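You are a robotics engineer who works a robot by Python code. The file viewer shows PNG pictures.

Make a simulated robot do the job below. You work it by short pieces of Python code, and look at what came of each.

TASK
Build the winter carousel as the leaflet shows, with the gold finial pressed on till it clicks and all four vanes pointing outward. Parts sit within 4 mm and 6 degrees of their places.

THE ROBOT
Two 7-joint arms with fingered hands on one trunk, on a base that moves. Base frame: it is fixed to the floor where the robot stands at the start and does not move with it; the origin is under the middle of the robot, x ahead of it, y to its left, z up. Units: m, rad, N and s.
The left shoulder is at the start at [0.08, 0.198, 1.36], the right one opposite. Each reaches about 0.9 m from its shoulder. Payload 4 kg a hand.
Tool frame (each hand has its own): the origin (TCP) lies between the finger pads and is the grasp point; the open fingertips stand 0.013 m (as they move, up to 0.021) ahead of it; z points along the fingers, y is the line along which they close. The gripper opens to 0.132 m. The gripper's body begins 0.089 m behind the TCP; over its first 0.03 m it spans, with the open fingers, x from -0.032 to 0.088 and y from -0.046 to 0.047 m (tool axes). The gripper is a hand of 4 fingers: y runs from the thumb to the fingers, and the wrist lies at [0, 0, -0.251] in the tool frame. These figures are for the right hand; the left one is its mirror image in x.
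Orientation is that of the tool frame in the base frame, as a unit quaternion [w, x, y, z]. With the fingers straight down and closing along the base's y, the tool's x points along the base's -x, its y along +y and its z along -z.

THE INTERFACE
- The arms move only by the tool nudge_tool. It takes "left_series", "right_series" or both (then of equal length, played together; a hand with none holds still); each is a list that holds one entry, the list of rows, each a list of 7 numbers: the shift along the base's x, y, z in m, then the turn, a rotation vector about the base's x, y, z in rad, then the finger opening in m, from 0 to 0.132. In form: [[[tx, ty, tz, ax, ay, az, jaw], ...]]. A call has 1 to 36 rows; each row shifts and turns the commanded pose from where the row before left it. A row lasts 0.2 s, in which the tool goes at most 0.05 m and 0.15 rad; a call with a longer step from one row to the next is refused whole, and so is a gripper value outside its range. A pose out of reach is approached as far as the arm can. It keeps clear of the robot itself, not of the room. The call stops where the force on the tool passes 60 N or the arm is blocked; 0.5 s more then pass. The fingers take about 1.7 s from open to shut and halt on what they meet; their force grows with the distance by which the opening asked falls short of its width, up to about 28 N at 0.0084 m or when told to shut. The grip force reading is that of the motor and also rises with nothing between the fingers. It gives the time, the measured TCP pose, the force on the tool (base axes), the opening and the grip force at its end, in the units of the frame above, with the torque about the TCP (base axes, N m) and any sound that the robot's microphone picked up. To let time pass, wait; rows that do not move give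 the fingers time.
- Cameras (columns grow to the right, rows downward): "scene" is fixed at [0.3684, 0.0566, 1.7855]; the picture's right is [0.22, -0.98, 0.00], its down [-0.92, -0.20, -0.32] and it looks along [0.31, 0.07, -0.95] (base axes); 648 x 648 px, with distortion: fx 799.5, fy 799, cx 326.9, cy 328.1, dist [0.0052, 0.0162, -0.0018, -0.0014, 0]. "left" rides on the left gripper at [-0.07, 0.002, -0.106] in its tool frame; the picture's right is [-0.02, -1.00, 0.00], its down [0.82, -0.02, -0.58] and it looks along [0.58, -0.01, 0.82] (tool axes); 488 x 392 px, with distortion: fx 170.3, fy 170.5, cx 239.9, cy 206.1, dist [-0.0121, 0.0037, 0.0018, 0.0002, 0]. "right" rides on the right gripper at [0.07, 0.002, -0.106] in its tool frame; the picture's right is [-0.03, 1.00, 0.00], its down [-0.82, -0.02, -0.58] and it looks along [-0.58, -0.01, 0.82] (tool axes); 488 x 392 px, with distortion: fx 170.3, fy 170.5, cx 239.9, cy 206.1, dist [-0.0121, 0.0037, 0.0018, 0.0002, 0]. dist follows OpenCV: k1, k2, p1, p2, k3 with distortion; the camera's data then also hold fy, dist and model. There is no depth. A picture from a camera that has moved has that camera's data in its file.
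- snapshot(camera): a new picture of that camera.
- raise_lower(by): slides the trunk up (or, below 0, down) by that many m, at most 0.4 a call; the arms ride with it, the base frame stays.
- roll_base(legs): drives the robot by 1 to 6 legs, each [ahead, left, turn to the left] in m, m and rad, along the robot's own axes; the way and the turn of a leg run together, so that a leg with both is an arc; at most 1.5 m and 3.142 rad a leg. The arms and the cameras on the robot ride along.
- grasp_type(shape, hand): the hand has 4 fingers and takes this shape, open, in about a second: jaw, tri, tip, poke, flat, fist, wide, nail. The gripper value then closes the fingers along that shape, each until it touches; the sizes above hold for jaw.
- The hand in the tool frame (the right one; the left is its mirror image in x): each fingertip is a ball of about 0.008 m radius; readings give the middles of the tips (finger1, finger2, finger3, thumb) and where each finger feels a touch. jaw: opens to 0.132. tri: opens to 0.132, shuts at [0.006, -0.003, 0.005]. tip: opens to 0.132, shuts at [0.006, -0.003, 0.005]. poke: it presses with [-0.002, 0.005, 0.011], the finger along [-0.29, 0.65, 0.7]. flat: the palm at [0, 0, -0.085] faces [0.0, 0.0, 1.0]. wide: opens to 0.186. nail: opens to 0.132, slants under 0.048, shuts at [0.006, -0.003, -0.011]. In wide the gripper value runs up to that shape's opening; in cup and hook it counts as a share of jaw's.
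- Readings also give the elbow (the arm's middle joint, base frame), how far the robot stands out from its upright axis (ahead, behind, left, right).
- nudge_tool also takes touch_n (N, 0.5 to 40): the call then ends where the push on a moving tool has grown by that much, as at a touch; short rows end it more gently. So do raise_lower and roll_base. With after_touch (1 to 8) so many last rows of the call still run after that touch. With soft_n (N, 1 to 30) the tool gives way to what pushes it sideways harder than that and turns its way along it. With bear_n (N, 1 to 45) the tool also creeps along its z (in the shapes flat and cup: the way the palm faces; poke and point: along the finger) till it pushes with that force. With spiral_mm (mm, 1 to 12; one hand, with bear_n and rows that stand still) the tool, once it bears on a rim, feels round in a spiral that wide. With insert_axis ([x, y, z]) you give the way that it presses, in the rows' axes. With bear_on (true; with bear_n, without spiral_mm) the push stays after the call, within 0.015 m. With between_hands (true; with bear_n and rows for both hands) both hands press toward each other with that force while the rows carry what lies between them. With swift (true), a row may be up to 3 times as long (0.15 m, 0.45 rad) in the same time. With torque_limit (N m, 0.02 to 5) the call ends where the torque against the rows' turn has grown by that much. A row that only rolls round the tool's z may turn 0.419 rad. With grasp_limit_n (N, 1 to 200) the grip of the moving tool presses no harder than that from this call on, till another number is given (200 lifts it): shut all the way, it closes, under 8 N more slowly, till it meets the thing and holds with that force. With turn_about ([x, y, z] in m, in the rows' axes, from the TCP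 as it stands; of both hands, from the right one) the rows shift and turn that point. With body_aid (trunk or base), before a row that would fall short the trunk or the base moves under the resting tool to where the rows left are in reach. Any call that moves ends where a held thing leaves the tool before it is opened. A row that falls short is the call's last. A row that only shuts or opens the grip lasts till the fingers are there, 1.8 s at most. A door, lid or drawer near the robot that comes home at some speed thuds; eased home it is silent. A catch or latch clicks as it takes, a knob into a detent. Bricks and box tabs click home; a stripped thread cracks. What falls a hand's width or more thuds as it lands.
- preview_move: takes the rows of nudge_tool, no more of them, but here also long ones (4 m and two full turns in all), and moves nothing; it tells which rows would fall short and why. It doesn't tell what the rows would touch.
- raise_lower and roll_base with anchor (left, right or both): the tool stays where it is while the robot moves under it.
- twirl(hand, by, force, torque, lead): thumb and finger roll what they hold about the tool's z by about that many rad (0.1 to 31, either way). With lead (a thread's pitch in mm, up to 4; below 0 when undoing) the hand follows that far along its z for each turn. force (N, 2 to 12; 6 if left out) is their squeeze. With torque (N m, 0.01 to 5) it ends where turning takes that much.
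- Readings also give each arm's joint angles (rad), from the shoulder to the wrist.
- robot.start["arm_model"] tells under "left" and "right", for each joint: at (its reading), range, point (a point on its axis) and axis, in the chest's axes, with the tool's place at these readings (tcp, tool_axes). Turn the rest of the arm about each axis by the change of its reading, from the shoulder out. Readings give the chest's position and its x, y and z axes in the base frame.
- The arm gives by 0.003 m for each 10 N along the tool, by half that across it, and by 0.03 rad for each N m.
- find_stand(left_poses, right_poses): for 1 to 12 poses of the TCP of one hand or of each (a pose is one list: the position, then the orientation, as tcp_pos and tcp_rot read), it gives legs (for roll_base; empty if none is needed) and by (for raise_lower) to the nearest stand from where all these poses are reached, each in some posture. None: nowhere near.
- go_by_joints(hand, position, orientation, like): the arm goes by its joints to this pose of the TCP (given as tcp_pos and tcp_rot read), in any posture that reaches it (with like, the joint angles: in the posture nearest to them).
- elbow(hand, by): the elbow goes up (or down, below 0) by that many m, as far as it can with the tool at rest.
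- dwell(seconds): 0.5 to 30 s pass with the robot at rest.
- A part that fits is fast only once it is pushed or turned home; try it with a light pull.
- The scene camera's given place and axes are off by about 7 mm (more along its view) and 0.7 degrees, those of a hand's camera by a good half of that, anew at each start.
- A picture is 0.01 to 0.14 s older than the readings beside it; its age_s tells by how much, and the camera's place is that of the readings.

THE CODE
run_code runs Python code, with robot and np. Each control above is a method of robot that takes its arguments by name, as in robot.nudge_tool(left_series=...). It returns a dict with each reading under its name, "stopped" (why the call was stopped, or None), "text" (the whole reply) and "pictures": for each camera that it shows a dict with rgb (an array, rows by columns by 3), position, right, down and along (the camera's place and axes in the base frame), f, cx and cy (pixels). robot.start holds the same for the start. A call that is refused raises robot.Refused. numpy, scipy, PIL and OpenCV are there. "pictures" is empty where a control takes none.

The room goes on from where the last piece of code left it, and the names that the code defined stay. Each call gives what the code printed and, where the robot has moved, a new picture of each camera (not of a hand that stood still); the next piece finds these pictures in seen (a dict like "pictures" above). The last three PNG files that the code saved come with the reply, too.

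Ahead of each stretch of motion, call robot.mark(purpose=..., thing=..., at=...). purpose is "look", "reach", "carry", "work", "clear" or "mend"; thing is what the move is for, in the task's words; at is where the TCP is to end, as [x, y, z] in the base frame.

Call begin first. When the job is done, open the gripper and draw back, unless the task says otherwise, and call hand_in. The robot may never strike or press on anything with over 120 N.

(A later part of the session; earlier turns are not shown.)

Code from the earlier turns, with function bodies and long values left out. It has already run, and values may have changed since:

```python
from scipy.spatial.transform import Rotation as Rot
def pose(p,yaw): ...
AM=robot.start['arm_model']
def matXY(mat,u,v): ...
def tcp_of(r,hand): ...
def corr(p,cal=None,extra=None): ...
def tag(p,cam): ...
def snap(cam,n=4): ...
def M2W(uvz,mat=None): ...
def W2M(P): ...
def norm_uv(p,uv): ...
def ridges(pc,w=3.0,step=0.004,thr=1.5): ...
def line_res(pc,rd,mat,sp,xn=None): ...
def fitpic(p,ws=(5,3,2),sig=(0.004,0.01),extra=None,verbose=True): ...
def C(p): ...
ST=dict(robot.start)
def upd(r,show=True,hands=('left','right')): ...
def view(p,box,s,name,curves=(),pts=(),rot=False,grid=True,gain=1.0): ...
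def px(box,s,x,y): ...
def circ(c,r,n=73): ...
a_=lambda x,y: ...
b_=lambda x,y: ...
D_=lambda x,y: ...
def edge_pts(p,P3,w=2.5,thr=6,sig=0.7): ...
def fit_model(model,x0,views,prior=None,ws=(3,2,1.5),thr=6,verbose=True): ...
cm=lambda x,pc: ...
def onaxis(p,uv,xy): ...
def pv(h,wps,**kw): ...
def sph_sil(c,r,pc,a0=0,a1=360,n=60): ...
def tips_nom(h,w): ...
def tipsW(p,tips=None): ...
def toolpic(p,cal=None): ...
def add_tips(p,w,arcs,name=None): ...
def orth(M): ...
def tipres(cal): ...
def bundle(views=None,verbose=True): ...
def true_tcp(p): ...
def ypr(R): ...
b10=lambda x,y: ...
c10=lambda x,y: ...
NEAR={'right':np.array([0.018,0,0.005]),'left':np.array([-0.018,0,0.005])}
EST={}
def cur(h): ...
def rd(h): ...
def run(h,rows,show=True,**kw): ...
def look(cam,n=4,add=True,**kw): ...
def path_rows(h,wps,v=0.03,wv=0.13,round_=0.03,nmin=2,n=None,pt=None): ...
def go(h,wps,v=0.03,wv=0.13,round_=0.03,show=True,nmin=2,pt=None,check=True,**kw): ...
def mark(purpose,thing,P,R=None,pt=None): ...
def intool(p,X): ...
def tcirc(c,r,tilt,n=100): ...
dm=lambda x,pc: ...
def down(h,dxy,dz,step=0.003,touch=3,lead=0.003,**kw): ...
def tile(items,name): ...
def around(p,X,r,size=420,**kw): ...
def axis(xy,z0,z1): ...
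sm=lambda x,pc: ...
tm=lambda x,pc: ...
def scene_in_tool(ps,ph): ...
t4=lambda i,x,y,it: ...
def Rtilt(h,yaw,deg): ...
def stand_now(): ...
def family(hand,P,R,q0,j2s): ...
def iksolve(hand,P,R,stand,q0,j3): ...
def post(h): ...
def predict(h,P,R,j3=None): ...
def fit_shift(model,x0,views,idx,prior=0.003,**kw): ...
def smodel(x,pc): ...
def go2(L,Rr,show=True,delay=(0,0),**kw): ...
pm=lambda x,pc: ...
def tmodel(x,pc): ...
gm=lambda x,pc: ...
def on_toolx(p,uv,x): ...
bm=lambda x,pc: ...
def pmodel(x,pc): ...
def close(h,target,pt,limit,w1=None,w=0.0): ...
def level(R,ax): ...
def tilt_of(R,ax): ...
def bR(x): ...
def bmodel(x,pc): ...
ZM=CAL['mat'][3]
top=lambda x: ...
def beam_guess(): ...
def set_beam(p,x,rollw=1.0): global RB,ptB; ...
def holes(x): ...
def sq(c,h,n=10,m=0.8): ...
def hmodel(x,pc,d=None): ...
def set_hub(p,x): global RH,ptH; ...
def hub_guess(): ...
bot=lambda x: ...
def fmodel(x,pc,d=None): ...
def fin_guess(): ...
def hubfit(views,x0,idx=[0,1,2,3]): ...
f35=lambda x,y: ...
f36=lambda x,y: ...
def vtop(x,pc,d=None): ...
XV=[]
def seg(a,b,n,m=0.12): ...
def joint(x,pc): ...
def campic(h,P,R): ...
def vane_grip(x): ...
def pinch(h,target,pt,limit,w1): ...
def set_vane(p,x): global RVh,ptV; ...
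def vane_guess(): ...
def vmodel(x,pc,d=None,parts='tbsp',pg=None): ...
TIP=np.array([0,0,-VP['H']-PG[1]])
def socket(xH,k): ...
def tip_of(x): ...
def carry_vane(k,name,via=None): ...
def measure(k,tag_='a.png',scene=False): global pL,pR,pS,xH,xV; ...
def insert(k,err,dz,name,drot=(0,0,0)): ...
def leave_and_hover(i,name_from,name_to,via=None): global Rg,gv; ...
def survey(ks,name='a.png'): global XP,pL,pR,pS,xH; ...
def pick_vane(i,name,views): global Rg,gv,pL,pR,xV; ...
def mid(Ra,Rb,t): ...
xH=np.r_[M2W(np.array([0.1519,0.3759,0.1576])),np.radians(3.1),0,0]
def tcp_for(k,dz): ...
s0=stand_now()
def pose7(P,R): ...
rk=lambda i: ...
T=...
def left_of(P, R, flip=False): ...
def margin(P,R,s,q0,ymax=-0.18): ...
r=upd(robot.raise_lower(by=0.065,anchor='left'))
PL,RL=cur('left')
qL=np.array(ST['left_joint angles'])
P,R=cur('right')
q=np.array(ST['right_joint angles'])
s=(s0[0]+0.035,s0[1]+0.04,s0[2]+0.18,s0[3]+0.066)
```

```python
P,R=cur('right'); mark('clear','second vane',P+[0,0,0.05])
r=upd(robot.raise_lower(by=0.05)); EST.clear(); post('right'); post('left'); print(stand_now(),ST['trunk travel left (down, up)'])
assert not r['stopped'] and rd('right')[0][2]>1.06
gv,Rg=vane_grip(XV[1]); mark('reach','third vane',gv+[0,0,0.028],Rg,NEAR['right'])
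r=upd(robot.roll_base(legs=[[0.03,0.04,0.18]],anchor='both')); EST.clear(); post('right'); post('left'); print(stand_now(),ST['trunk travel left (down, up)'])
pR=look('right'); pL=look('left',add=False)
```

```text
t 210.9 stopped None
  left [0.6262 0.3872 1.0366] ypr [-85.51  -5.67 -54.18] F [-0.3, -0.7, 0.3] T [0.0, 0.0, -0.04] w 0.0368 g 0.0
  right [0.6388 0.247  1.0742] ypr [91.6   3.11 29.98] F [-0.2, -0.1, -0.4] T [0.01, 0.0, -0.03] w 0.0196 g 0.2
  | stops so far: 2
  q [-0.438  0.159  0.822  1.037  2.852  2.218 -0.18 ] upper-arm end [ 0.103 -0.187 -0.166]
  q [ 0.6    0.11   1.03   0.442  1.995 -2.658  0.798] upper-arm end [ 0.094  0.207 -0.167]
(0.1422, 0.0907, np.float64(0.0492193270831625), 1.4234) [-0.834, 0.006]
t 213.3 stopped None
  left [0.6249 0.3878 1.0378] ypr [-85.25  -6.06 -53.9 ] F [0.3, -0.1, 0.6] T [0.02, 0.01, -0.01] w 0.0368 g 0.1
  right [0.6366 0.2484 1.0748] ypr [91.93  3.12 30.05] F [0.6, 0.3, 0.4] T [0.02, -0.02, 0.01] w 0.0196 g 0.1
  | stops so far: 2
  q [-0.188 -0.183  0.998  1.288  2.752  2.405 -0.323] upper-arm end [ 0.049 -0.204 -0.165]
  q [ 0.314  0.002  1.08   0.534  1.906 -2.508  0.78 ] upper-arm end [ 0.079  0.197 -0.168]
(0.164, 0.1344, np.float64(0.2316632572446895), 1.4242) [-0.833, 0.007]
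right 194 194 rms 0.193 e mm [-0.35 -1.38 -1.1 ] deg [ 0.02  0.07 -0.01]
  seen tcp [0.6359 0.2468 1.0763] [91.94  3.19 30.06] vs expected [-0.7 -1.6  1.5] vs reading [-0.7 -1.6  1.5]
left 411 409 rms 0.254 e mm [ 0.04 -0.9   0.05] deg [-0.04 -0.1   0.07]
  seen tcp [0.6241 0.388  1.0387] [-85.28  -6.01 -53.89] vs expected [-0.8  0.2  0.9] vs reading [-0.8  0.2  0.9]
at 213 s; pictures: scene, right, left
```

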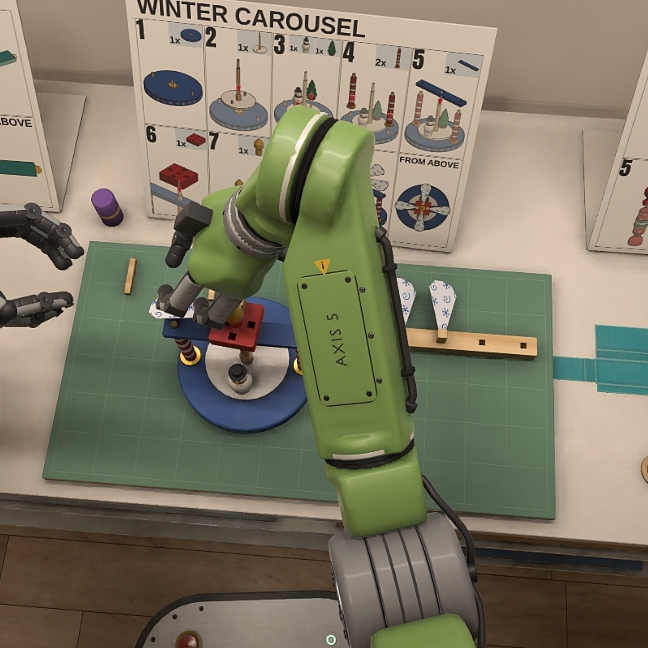

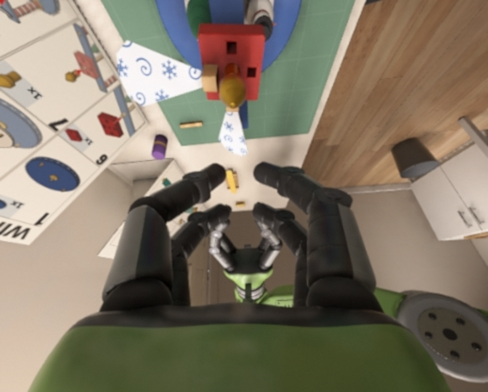

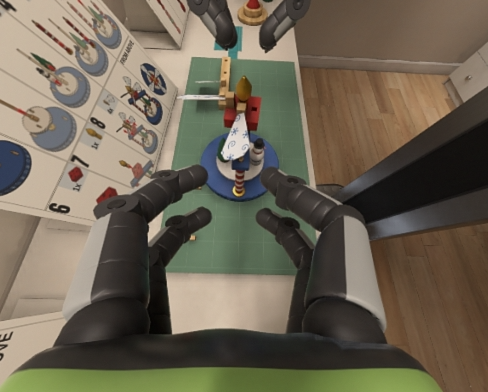

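```python
P,R=cur('right'); Q=P+R.apply(NEAR['right']); gv,Rg=vane_grip(XV[1]); hov=gv+[0,0,0.028]
wps=[([0.68,0.11,Q[2]-0.015],mid(R,Rg,0.55),0.023),(hov+[-0.005,0.012,0.075],Rg,0.023),(hov,Rg,0.023)]
for w in wps: predict('right',np.array(w[0])-w[1].apply(NEAR['right']),w[1],0.6)
mark('reach','third vane',hov,Rg,NEAR['right'])
r=go('right',wps,pt=NEAR['right'],v=0.03,wv=0.125,round_=0.03); post('right'); print(stand_now())
survey([0,1])
```

```text
predicted [ 0.02 -0.17  0.6   1.81  2.58  2.32  0.27] err 0.0 upper-arm end [ 0.05  -0.197 -0.165]
  predicted [ 0.17 -0.3   0.6   1.62  2.63  1.77  0.97] err 0.0 upper-arm end [ 0.03 -0.19 -0.16]
  predicted [ 0.2  -0.31  0.6   1.39  2.77  1.45  1.06] err 0.0 upper-arm end [ 0.028 -0.188 -0.16 ]
t 217.1 stopped None
  right [ 0.7332 -0.014   0.8805] ypr [  8.16 -25.71   3.75] F [-0.2, -0.1, 0.0] T [0.0, 0.05, 0.01] w 0.0229 g 0.1
  | right joints allow a turn about the tool's z of: [1.92, -4.014]
  | stops so far: 2
  q [ 0.199 -0.255  0.483  1.47   2.761  1.477  1.044] upper-arm end [ 0.037 -0.19  -0.162]
(0.1641, 0.1343, np.float64(0.2316632572446895), 1.4242)
right 265 265 rms 0.152 e mm [-1.94  1.27 -0.86] deg [ 0.03 -0.07 -0.06]
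  seen tcp [ 0.7329 -0.0139  0.8827] [  8.17 -25.94   3.77] vs expected [-0.8  0.9 -1.3] vs reading [-0.3  0.1  2.2]
left 390 386 rms 0.255 e mm [-0.31 -1.02  0.03] deg [-0.02 -0.15  0.11]
  seen tcp [0.6242 0.3879 1.0385] [-85.27  -6.06 -53.88] vs expected [ 0.  -0.1 -0.2] vs reading [-1.   0.1  0.9]
fit [ 0.6391  0.2148  0.9704  0.0163  0.0114 -0.0151] n 246 inl 216 rms 0.27
hub [151.9783 376.0107 158.0107] [ 0.93  0.65 -0.87]
 vane 0 block foot - socket [ 0.68 -0.21  0.37] rel ypr [-0.56  4.04  1.14]
 vane 1 block foot - socket [0.44 0.1  0.96] rel ypr [-0.55  4.09  1.06]
at 217 s; pictures: scene, right, a.png
```

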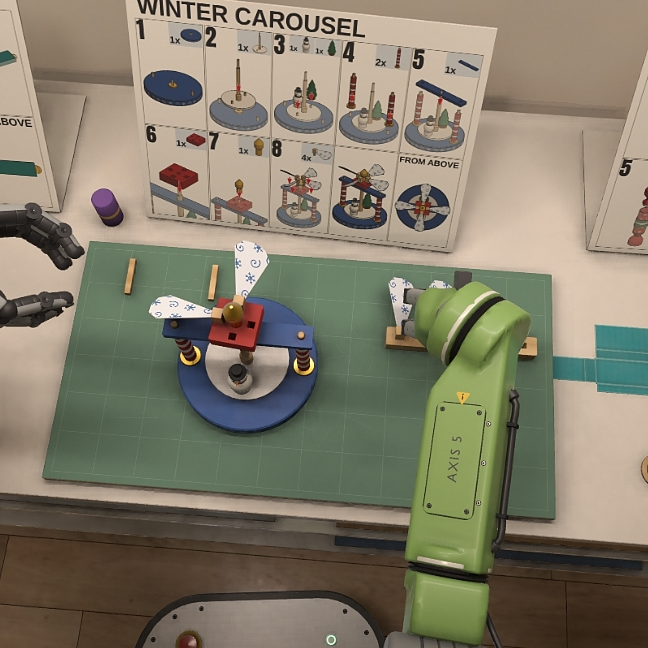

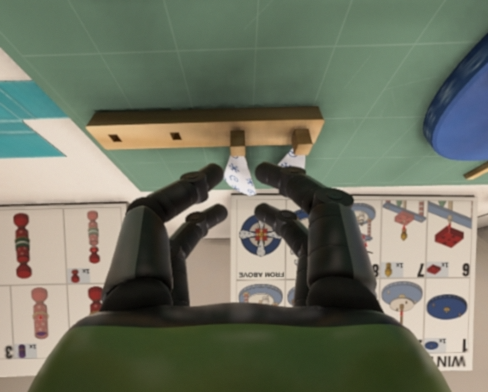

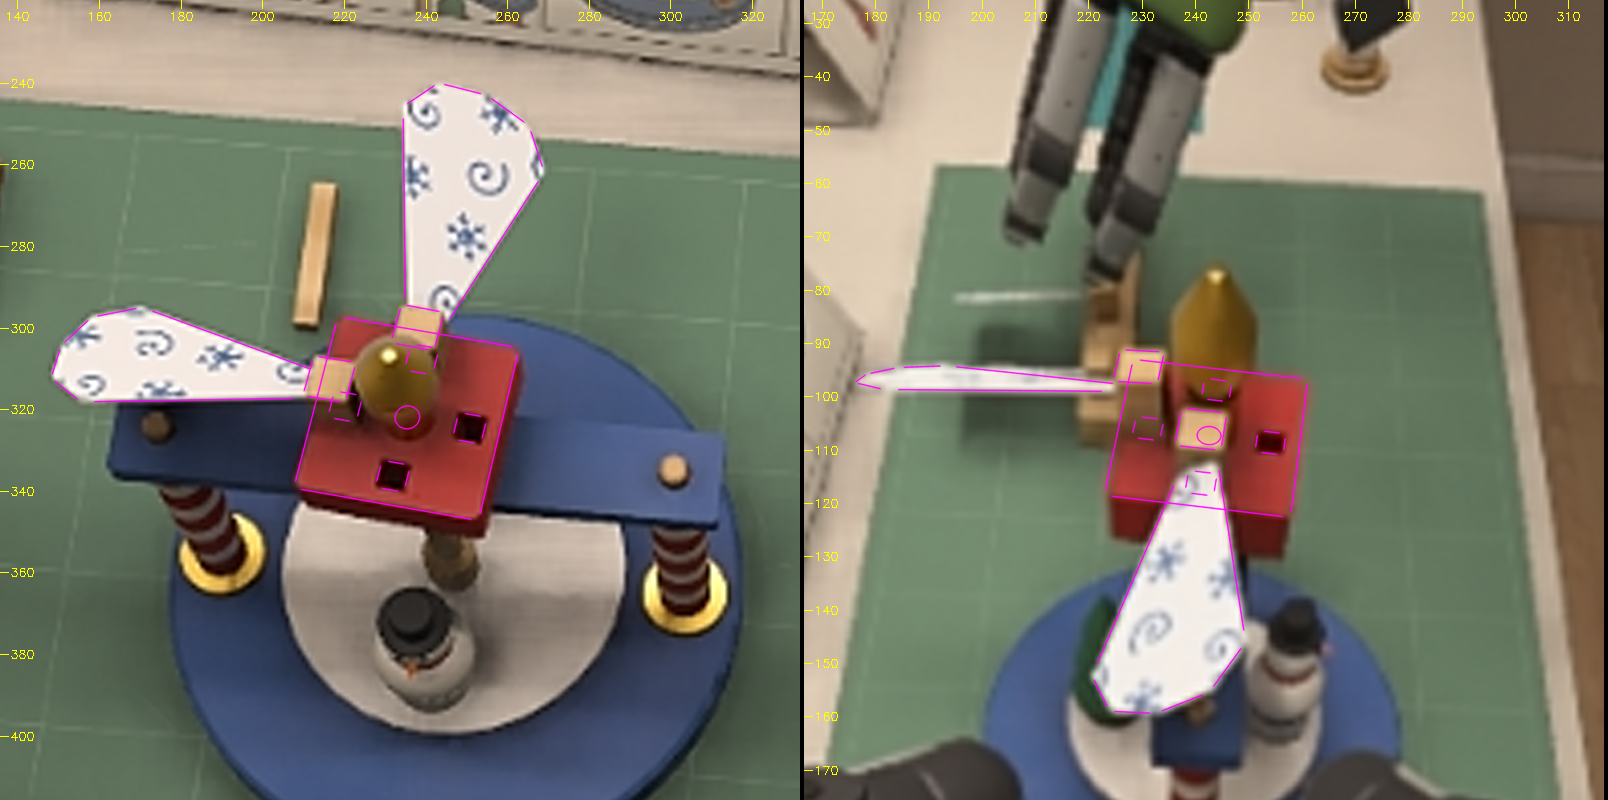

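```python
pick_vane(1,'third vane',[]); post('right')
```

```text
vane in picture off by px [-0.   0.3]
t 218.5 stopped None
  right [ 0.7346 -0.0149  0.8552] ypr [  7.87 -25.71   3.57] F [0.3, -0.6, -0.3] T [0.0, 0.0, 0.02] w 0.0229 g 0.1
  | right joints allow a turn about the tool's z of: [1.92, -4.014]
  | stops so far: 2
right 228 227 rms 0.134 e mm [-0.48  0.38 -0.65] deg [ 0.03 -0.07 -0.03]
  seen tcp [ 0.7345 -0.0153  0.8567] [  7.62 -25.88   3.49] vs expected [ 0.8 -0.4  0.1] vs reading [-0.1 -0.4  1.5]
centring [-0.8  0.4 -0.6]
t 220.5 stopped None
  right [ 0.7334 -0.0159  0.8558] ypr [  7.63 -25.83   3.52] F [-0.1, -1.1, 0.4] T [-0.03, 0.03, -0.01] w 0.0047 g 12.1
  | left_mean force: [0.13, -0.06, -0.14]
  | right_mean force: [-0.25, -0.2, 0.49]
  | right_touch: [[0.0174, 0.0063, 0.0043], -, -, [0.0181, -0.006, 0.0054]]
  | right joints allow a turn about the tool's z of: [1.92, -4.014]
  | stops so far: 2
  tips [[0.018, 0.0121, 0.0048], [-0.0183, 0.0063, 0.0042], [-0.0184, -0.0042, 0.0055], [0.0172, -0.0109, 0.0056]]
right 228 228 rms 0.147 e mm [-1.09  0.23 -1.78] deg [ 0.04 -0.12  0.02]
  seen tcp [ 0.7338 -0.0153  0.8557] [  7.63 -25.89   3.58] vs expected [ 0.1 -0.5 -0.4] vs reading [ 0.4  0.6 -0.1]
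left 387 383 rms 0.258 e mm [-0.19 -1.77  0.28] deg [ 0.1  -0.14  0.1 ]
  seen tcp [0.6243 0.3874 1.0387] [-85.27  -6.05 -53.75] vs expected [ 0.1 -0.5  0.2] vs reading [-0.9 -0.4  1.1]
fit [ 0.7173 -0.0167  0.1302  0.0254  0.0103] n 99 inl 77 rms 0.31
[ -0.8398   0.0414   0.       6.1212 -42.5411   3.9228]
t 222.7 stopped None
  right [ 0.7331 -0.0158  0.8844] ypr [  7.59 -27.02   3.6 ] F [0.2, 0.1, 0.7] T [-0.01, 0.02, -0.01] w 0.0047 g 12.0
  | right_touch: [[0.0182, 0.0059, 0.0046], -, -, [0.0178, -0.0066, 0.0051]]
  | right joints allow a turn about the tool's z of: [1.92, -4.014]
  | stops so far: 2
right 275 275 rms 0.147 e mm [-0.33  1.3   0.31] deg [ 0.03 -0.01 -0.04]
  seen tcp [ 0.7323 -0.0153  0.8849] [  7.71 -27.03   3.75] vs expected [-0.7 -0.   0.8] vs reading [-0.8  0.5  0.5]
left 394 382 rms 0.247 e mm [ 0.43 -1.39  0.57] deg [ 0.05 -0.05  0.07]
  seen tcp [0.6246 0.3878 1.039 ] [-85.21  -5.98 -53.8 ] vs expected [0.3 0.4 0.3] vs reading [-0.6 -0.1  1.3]
fit [ 0.7156 -0.0168  0.8778  0.1393 -0.0014  0.001 ] n 244 inl 210 rms 0.28
[-0.3898 -0.1949  0.6745] [ 7.9841 -0.0798  0.0559]
  q [ 0.201 -0.269  0.48   1.491  2.77   1.454  1.058] upper-arm end [ 0.035 -0.189 -0.162]
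at 223 s; pictures: scene, right, a.png
```

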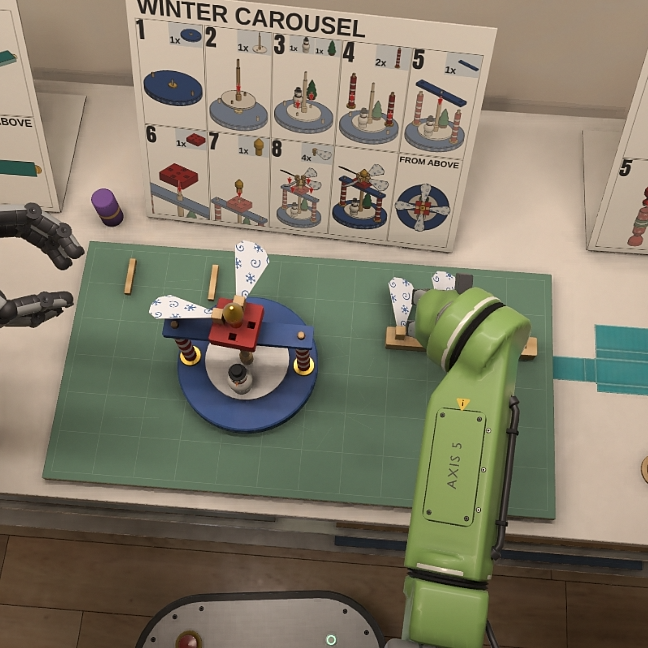

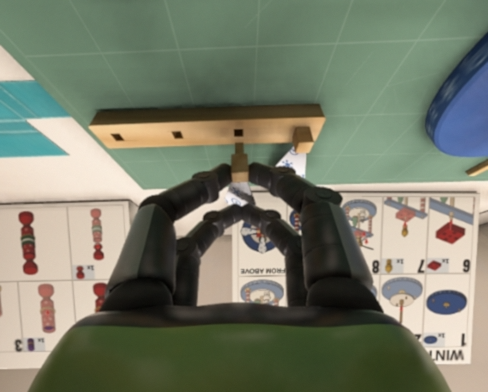

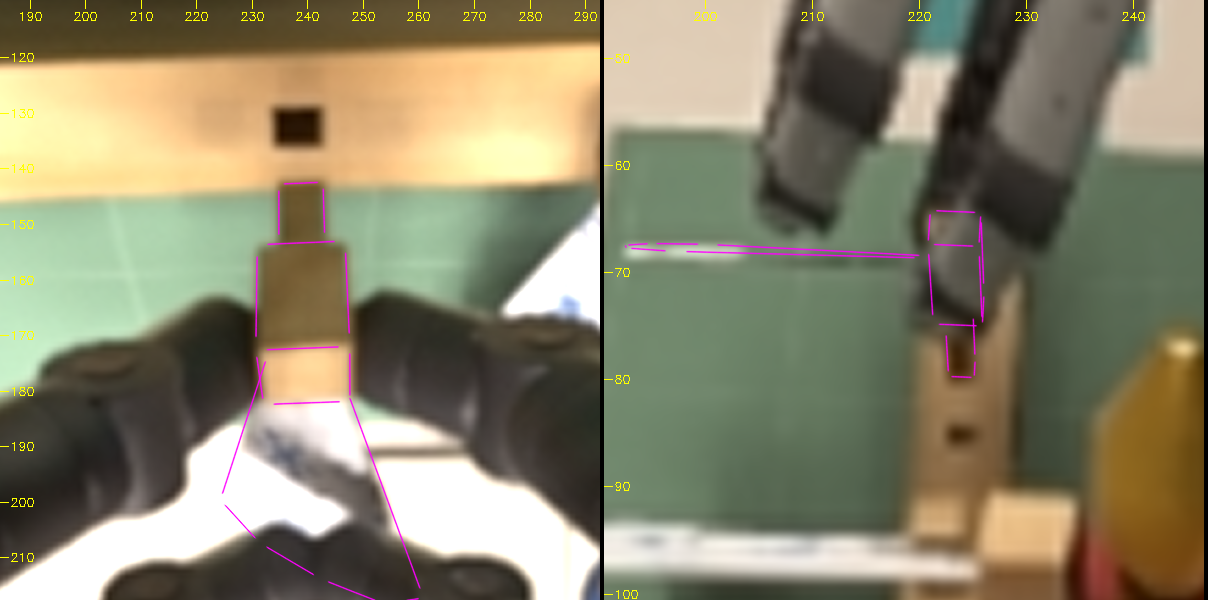

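```python
xH=np.r_[xH[:2],ZM+0.1576,np.radians(1.1),0,0]
sp,Rs=socket(xH,2); pt=ptV+RVh.apply(TIP); P,R0_=cur('right'); c=P+R0_.apply(pt); out=Rs.apply([1,0,0])
Ry=lambda y:Rot.from_euler('z',y,degrees=True)*RVh.inv()
Rf=Rs*RVh.inv(); tgt=sp+out*0.0008+[0,0,0.008]
wps=[([c[0]-0.012,c[1]+0.004,ZM+0.11],Ry(15)),([0.66,0.02,ZM+0.185],Ry(60)),([0.615,0.09,ZM+0.19],Ry(125)),([0.604,0.19,ZM+0.182],Ry(178)),(tgt+out*0.004+[0,0,0.009],Rf),(tgt,Rf)]
q=np.array(ST['right_joint angles'])
for w in wps:
    q,e,p3=iksolve('right',np.array(w[0])-w[1].apply(pt),w[1],stand_now(),q,0.9); print(q.round(2),round(e,2),p3.round(3))
rows=path_rows('right',wps,v=0.03,wv=0.125,round_=0.025,pt=pt); print(len(rows))
print(robot.preview_move(right_series=[rows])['text'])
dn=[[0,0,-0.004,0,0,0,0]]*6
print(robot.preview_move(right_series=[(rows+dn)[:36]])['text'] if len(rows)<=30 else '')
Q=c.copy(); Pp,Rr=P.copy(),R0_
for w in rows:
    Pp=Pp+w[:3]; Rr=Rot.from_rotvec(w[3:6])*Rr; print((Pp+Rr.apply(pt)-[0,0,ZM]).round(3),(Rr*RVh).as_euler('ZYX',degrees=True).round(1))
```

```text
[ 0.22 -0.5   0.9   1.44  2.75  1.66  0.84] 0.0 [ 0.001 -0.18  -0.148]
[ 0.31 -0.42  0.9   1.61  2.72  2.33 -0.22] 0.0 [ 0.014 -0.177 -0.154]
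[ 0.1  -0.44  1.39  0.93  2.32  2.86 -1.57] 0.0 [ 0.008 -0.191 -0.152]
[-0.27 -0.03  1.43  0.26  2.12  2.86 -2.23] 0.0 [ 0.074 -0.199 -0.168]
[-0.31  0.12  1.24  0.3   2.11  2.86 -2.25] 0.0 [ 0.099 -0.192 -0.167]
[-0.3   0.15  1.16  0.35  2.11  2.86 -2.26] 0.0 [ 0.102 -0.191 -0.166]
29
every row is in reach
right fingertips at the last pose, as now bent (base frame): [[0.619, 0.204, 1.003], [0.587, 0.21, 1.02], [0.587, 0.22, 1.019], [0.619, 0.227, 1.002]]
every row is in reach
right fingertips at the last pose, as now bent (base frame): [[0.619, 0.204, 0.979], [0.587, 0.21, 0.996], [0.587, 0.22, 0.995], [0.619, 0.227, 0.978]]
[ 0.714 -0.016  0.044] [ 8.9 -0.1  0. ]
[ 0.711 -0.015  0.066] [10.9 -0.   0. ]
[ 0.706 -0.013  0.094] [13.6 -0.   0. ]
[ 0.7   -0.01   0.115] [18.4  0.   0. ]
[ 0.694 -0.005  0.127] [25.4  0.  -0. ]
[ 0.687 -0.     0.139] [32.4 -0.  -0. ]
[0.68  0.005 0.151] [39.4 -0.  -0. ]
[0.673 0.01  0.162] [46.4 -0.  -0. ]
[0.666 0.015 0.174] [53.4 -0.  -0. ]
[0.66  0.021 0.183] [60.4 -0.  -0. ]
[0.655 0.028 0.186] [67.4 -0.  -0. ]
[0.65  0.036 0.186] [74.4 -0.   0. ]
[0.645 0.043 0.187] [81.4 -0.   0. ]
[0.64  0.051 0.187] [88.4 -0.   0. ]
[0.635 0.058 0.188] [95.4 -0.   0. ]
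[0.631 0.066 0.188] [102.4  -0.    0. ]
[0.626 0.073 0.189] [109.4  -0.    0. ]
[0.621 0.081 0.189] [116.4  -0.    0. ]
[0.616 0.089 0.19 ] [123.4  -0.    0. ]
[0.614 0.1   0.189] [130.5  -0.    0. ]
[0.612 0.114 0.188] [137.5  -0.    0. ]
[0.611 0.127 0.187] [144.5  -0.    0. ]
[0.61  0.14  0.186] [151.5  -0.    0. ]
[0.608 0.153 0.185] [158.5  -0.    0. ]
[0.607 0.166 0.184] [165.5  -0.    0. ]
[0.605 0.18  0.183] [172.5  -0.    0. ]
[0.607 0.196 0.18 ] [178.7  -0.    0. ]
[0.617 0.213 0.174] [-178.9   -0.     0. ]
[0.621 0.214 0.166] [-178.9   -0.     0. ]
at 223 s; pictures: scene
```

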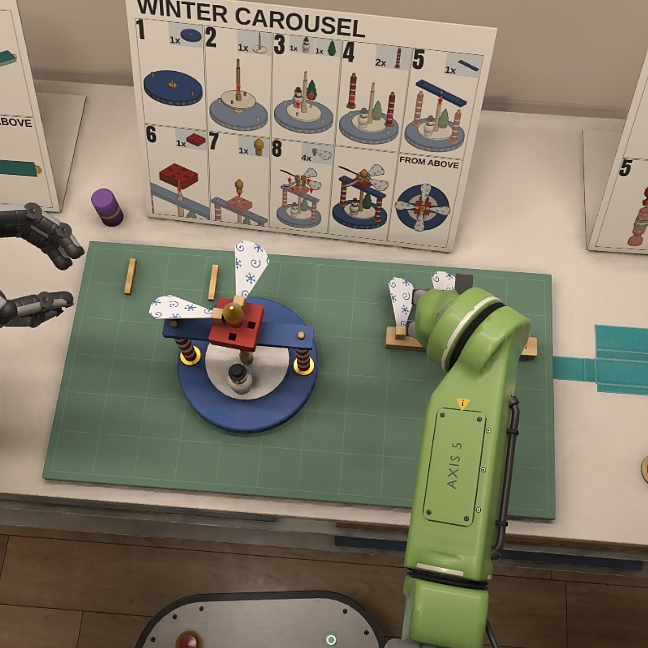

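```python
wps=[([c[0]-0.003,c[1]+0.015,ZM+0.11],Ry(18)),([0.70,0.055,ZM+0.19],Ry(60)),([0.64,0.125,ZM+0.195],Ry(125)),([0.603,0.205,ZM+0.183],Ry(178))]
q=np.array(ST['right_joint angles'])
for w in wps:
    q,e,p3=iksolve('right',np.array(w[0])-w[1].apply(pt),w[1],stand_now(),q,0.8); print(q.round(2),round(e,2),p3.round(3))
last=[tgt+out*0.011+[0,-0.002,0.014],tgt+out*0.006+[0,0,0.010],tgt+out*0.003+[0,0,0.006],tgt+out*0.001+[0,0,0.003],tgt]
rows=path_rows('right',wps,v=0.03,wv=0.125,round_=0.025,pt=pt)
Pp,Rr=P.copy(),R0_
for w in rows: Pp=Pp+w[:3]; Rr=Rot.from_rotvec(w[3:6])*Rr
for l in last:
    P2=l-Rf.apply(pt); rows.append([*map(float,P2-Pp),*map(float,(Rf*Rr.inv()).as_rotvec()),0.0]); Pp,Rr=P2,Rf
print(len(rows)); t=robot.preview_move(right_series=[rows])['text']; print(t)
Pp,Rr=P.copy(),R0_
for w in rows:
    Pp=Pp+w[:3]; Rr=Rot.from_rotvec(w[3:6])*Rr; tp=Pp+Rr.apply(pt); Rv=Rr*RVh
    print((tp-[0,0,ZM]).round(3),Rv.as_euler('ZYX',degrees=True)[0].round(1),'blade end',(tp+Rv.apply([0.076,0,0.025])-[0,0,ZM]).round(3))
```

```text
[ 0.21 -0.41  0.8   1.48  2.75  1.69  0.8 ] 0.0 [ 0.013 -0.184 -0.154]
[ 0.2  -0.23  0.8   1.53  2.72  2.29 -0.1 ] 0.0 [ 0.042 -0.19  -0.164]
[ 0.03 -0.24  1.23  0.94  2.34  2.86 -1.48] 0.0 [ 0.038 -0.197 -0.163]
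[-0.29  0.01  1.39  0.28  2.13  2.86 -2.2 ] 0.0 [ 0.08  -0.198 -0.168]
32
every row is in reach
right fingertips at the last pose, as now bent (base frame): [[0.619, 0.204, 1.002], [0.587, 0.21, 1.02], [0.587, 0.22, 1.019], [0.619, 0.227, 1.002]]
[ 0.715 -0.015  0.044] 9.3 blade end [ 0.79  -0.002  0.069]
[ 0.714 -0.01   0.066] 12.2 blade end [0.789 0.006 0.091]
[ 0.713 -0.005  0.095] 16.1 blade end [0.786 0.016 0.12 ]
[0.712 0.003 0.116] 21.5 blade end [0.782 0.031 0.141]
[0.709 0.012 0.13 ] 28.6 blade end [0.776 0.049 0.155]
[0.707 0.022 0.144] 35.7 blade end [0.769 0.066 0.169]
[0.705 0.032 0.157] 42.7 blade end [0.761 0.083 0.182]
[0.703 0.041 0.171] 49.8 blade end [0.752 0.099 0.196]
[0.701 0.051 0.183] 56.9 blade end [0.742 0.114 0.208]
[0.696 0.059 0.19 ] 64.0 blade end [0.73  0.128 0.215]
[0.69  0.067 0.191] 71.1 blade end [0.714 0.139 0.216]
[0.683 0.075 0.191] 78.1 blade end [0.699 0.149 0.216]
[0.677 0.082 0.192] 85.2 blade end [0.683 0.158 0.217]
[0.67  0.09  0.192] 92.3 blade end [0.667 0.166 0.217]
[0.664 0.097 0.193] 99.4 blade end [0.651 0.172 0.218]
[0.657 0.105 0.194] 106.5 blade end [0.636 0.178 0.219]
[0.651 0.113 0.194] 113.6 blade end [0.62  0.182 0.219]
[0.644 0.12  0.195] 120.6 blade end [0.605 0.186 0.22 ]
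[0.638 0.129 0.194] 127.7 blade end [0.592 0.189 0.219]
[0.633 0.14  0.193] 134.8 blade end [0.58  0.194 0.218]
[0.628 0.15  0.191] 141.9 blade end [0.568 0.197 0.216]
[0.623 0.161 0.19 ] 149.0 blade end [0.558 0.2   0.215]
[0.618 0.172 0.188] 156.0 blade end [0.549 0.203 0.213]
[0.613 0.183 0.186] 163.1 blade end [0.541 0.205 0.211]
[0.608 0.193 0.185] 170.2 blade end [0.534 0.206 0.21 ]
[0.605 0.201 0.184] 175.5 blade end [0.529 0.207 0.209]
[0.603 0.205 0.183] 178.0 blade end [0.527 0.208 0.208]
[0.61  0.212 0.18 ] -178.9 blade end [0.534 0.211 0.205]
[0.615 0.214 0.176] -178.9 blade end [0.539 0.213 0.201]
[0.618 0.214 0.172] -178.9 blade end [0.542 0.213 0.197]
[0.62  0.214 0.169] -178.9 blade end [0.544 0.213 0.194]
[0.621 0.214 0.166] -178.9 blade end [0.545 0.213 0.191]
at 223 s; pictures: scene
```

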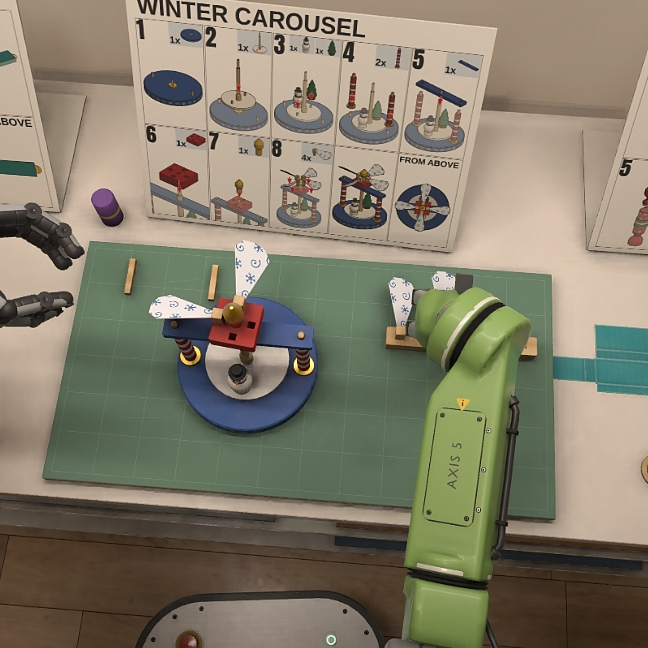

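```python
rows[-1][0]=0.0; rows[-1][1]=0.0
mark('carry','third vane',tgt,Rf,pt)
r=run('right',rows); post('right'); print(stand_now())
measure(2)
```

```text
t 229.4 stopped None
  right [0.6058 0.2153 1.0148] ypr [179.87  27.41   0.03] F [0.7, 0.8, -0.2] T [-0.01, -0.02, 0.0] w 0.0046 g 11.8
  | right_touch: [[0.0176, 0.0066, 0.005], -, -, [0.0179, -0.0047, 0.0047]]
  | right joints allow a turn about the tool's z of: [5.236, -0.873]
  | stops so far: 2
  q [-0.3    0.152  1.258  0.192  2.271  2.679 -2.107] upper-arm end [ 0.103 -0.19  -0.166]
(0.1651, 0.1346, np.float64(0.2316632572446895), 1.4237)
right 268 268 rms 0.162 e mm [ 0.55 -0.34 -1.74] deg [-0.03  0.08 -0.07]
  seen tcp [0.6053 0.2161 1.0161] [179.94  27.49  -0.08] vs expected [ 1.8  1.3 -0.1] vs reading [-0.5  0.8  1.3]
left 336 336 rms 0.232 e mm [-0.51 -0.18 -0.43] deg [-0.03 -0.    0.02]
  seen tcp [0.6244 0.3891 1.0379] [-85.29  -5.97 -54.03] vs expected [-0.1  1.3 -1. ] vs reading [ 0.5  0.5 -0.1]
fit [ 0.6211  0.2151  1.0079 -3.1423 -0.011  -0.014 ] n 191 inl 162 rms 0.28
vane vs hand [-0.9  -0.63 -1.14] ypr [-180.04   -0.63   -0.8 ]
fit [ 0.6389  0.2142  0.9699  0.0114  0.0163 -0.003 ] n 176 inl 152 rms 0.28
hub [151.7281 375.4788 157.4891] [ 0.65  0.93 -0.17]
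tip - socket (radial, tangential, up) [ 1.16 -1.48  6.49] by hand [ 0.1  -1.69  7.64] rel ypr [-0.69  0.3  -0.99]
at 229 s; pictures: scene, right, a.png
```

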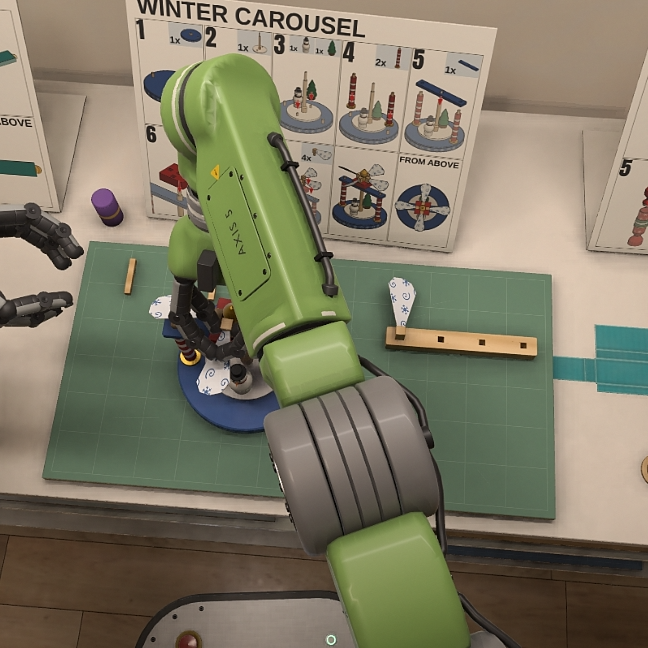

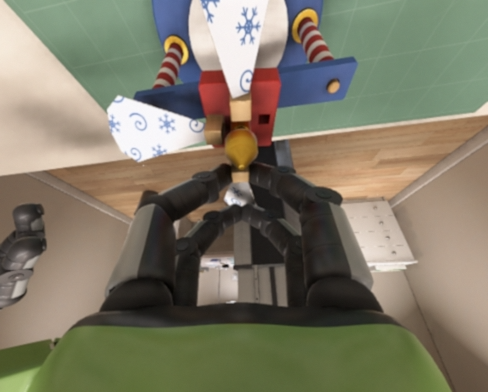

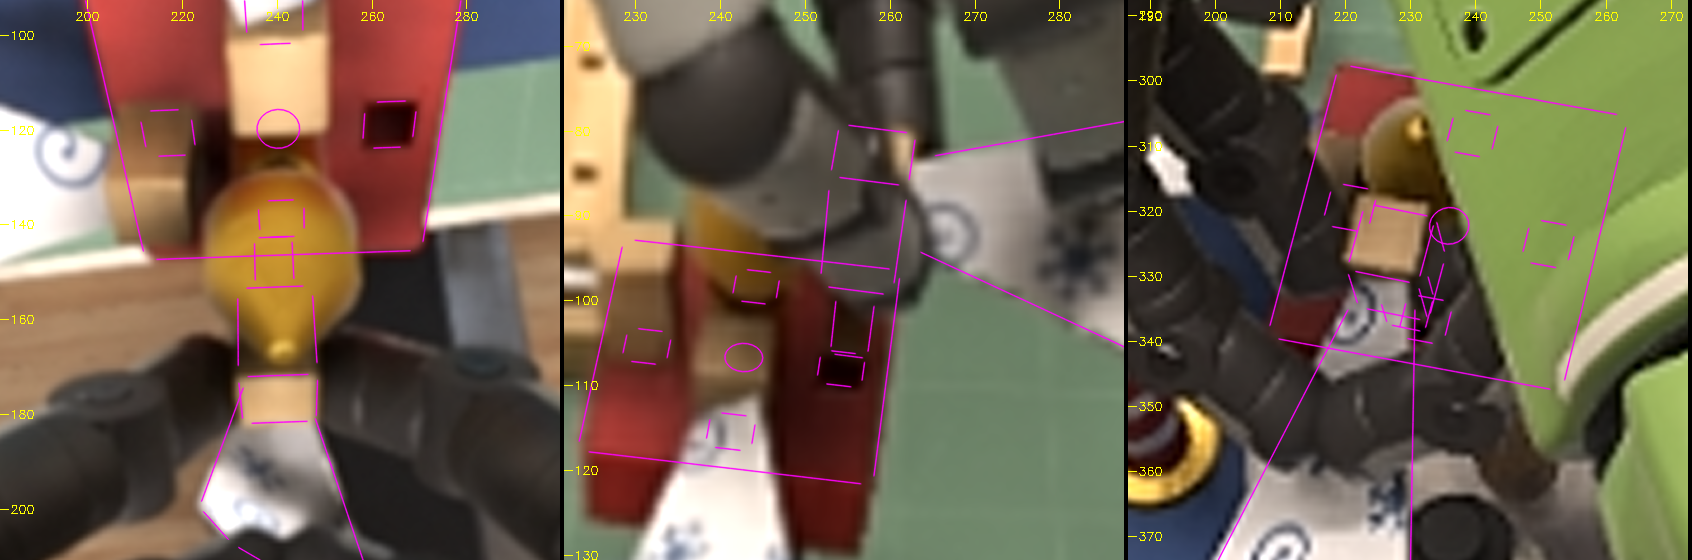

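```python
g=vane_guess(); print('by hand',W2M(g[:3])*1e3,np.degrees(g[3:]))
for p in (pR,pL,pS): p.pop('_front',None)
x3=fit_model(lambda x,pc:vmodel(x,pc,parts='tb'),g,[pR,pL,pS],prior=[.001,.001,.001,.02,.03,.02],ws=(2,1.5,1)); print(W2M(x3[:3])*1e3,np.degrees(x3[3:]))
for p,nm in ((pR,'R'),(pL,'L'),(pS,'S')):
    p.pop('_front',None)
    xh=fit_model(hmodel,np.r_[xH[:2],ZM+0.1576,xH[3],0,0],[p],prior=[.002,.002,.00001,.03,.0002,.0002],ws=(2,1.5,1),verbose=False)
    xv=fit_model(lambda x,pc:vmodel(x,pc,parts='tb'),g,[p],prior=[.002,.002,.00001,.03,.0002,.002],ws=(2,1.5,1),verbose=False)
    sp,Rs=socket(xh,2); print(nm,W2M(xh[:3])*1e3,np.degrees(xh[3]).round(2),W2M(xv[:3])*1e3,(Rs.inv().apply(tip_of(xv)-sp)*1e3).round(2),(Rs.inv().apply(tip_of(x3)-sp)*1e3).round(2))
tile([around(p,sp+[0,0,0.015],0.03,size=560,curves=vmodel(g,C(p))+hmodel(xH,None),gain=2.0) for p in (pL,pS)]+[around(pL,sp+[0,0,0.015],0.03,size=560,gain=3.0)],'a.png')
```

```text
by hand [135.2105 379.0318 196.5944] [-178.9369   -0.2953   -0.0654]
fit [ 0.622   0.2155  1.0086 -3.1454 -0.0099  0.0142] n 233 inl 176 rms 0.3
[135.1348 378.8766 196.139 ] [-180.2199   -0.5657    0.8147]
R [151.9609 375.4475 157.6014] 0.41 [135.7589 378.3798 196.5949] [-0.41 -1.08  7.8 ] [ 0.42 -1.    7.35]
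L [151.4549 375.8423 157.6   ] 0.64 [134.5112 380.4171 196.5943] [ 0.51 -2.68  7.8 ] [-0.13 -0.74  7.35]
S [151.9495 376.1622 157.6   ] 0.19 [135.4522 379.4205 196.5945] [-0.07 -1.07  7.81] [ 0.33 -0.23  7.35]
at 229 s; pictures: a.png
```

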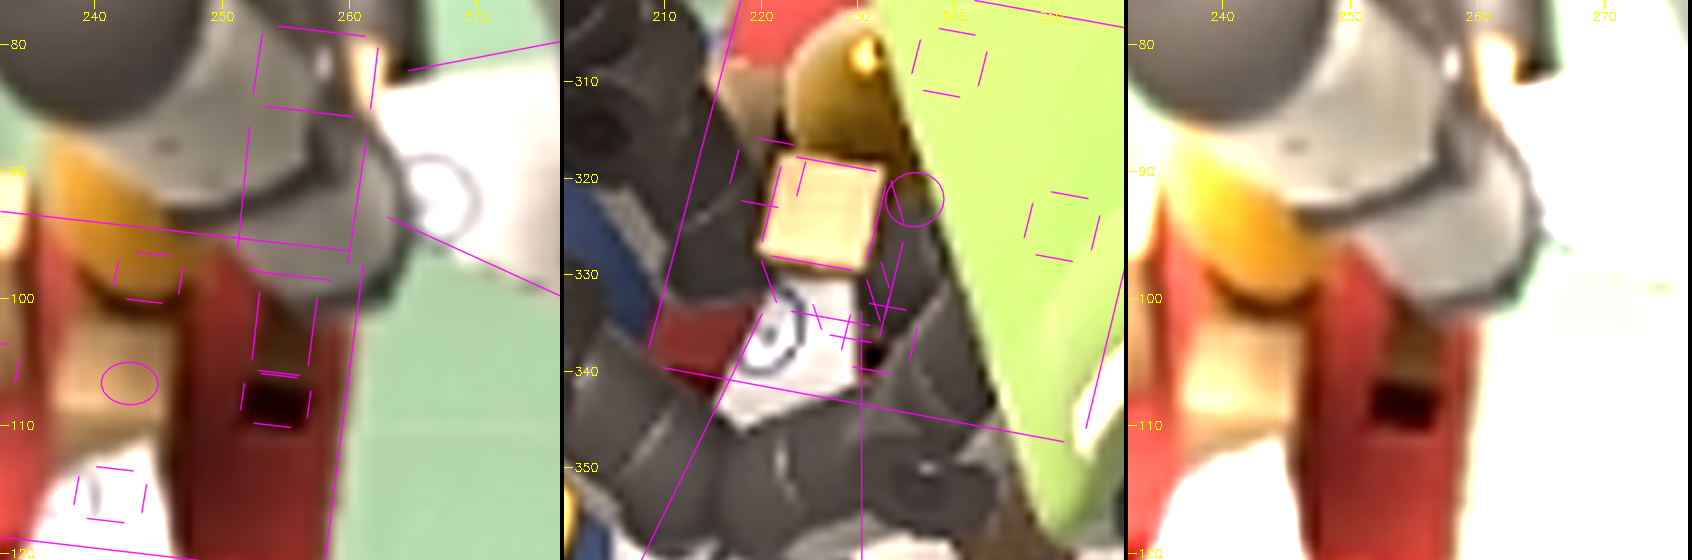

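```python
xH=np.r_[M2W(np.array([0.1519,0.3759,0.1576])),np.radians(0.5),0,0]
z0=rd('right')[0][2]
r=insert(2,(0.2,-1.1),0.0218,'third vane',drot=(0.3,0.5,0)); print('sank',(z0-rd('right')[0][2])*1e3); post('right')
measure(2)
```

```text
t 233.0 stopped None
  right [0.6049 0.2159 0.994 ] ypr [-180.     26.82   -0.  ] F [-0.5, 0.2, 1.9] T [-0.01, -0.03, -0.01] w 0.0052 g 11.8
  | right_touch: [[0.0181, 0.0069, 0.0049], -, -, [0.0179, -0.0051, 0.0047]]
  | right joints allow a turn about the tool's z of: [5.236, -1.047]
  | stops so far: 2
sank 20.79999999999993
  q [-0.302  0.14   1.18   0.265  2.316  2.618 -2.061] upper-arm end [ 0.101 -0.191 -0.166]
right 282 282 rms 0.157 e mm [-0.41 -0.48 -0.67] deg [-0.03  0.15 -0.03]
  seen tcp [0.6047 0.2157 0.9947] [179.93  26.95  -0.01] vs expected [-0.5  0.7  0.5] vs reading [-0.2 -0.2  0.7]
left 310 310 rms 0.22 e mm [-0.38 -0.36 -0.37] deg [-0.01  0.02  0.04]
  seen tcp [0.6242 0.3889 1.0382] [-85.28  -5.98 -54.  ] vs expected [-0.2 -0.2  0.2] vs reading [ 0.4  0.5 -0. ]
fit [ 0.6211  0.2141  0.9867 -3.154   0.0123 -0.0064] n 140 inl 116 rms 0.27
vane vs hand [-0.41 -1.18 -1.01] ypr [-180.71    0.7    -0.36]
fit [ 0.6388  0.2146  0.9706 -0.0108  0.0222  0.0117] n 163 inl 137 rms 0.32
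hub [151.7097 375.9243 158.1957] [-0.62  1.27  0.67]
tip - socket (radial, tangential, up) [ -0.05   0.76 -15.48] by hand [ -0.17  -0.31 -14.48] rel ypr [-0.07  1.97  0.31]
at 233 s; pictures: scene, right, a.png
```

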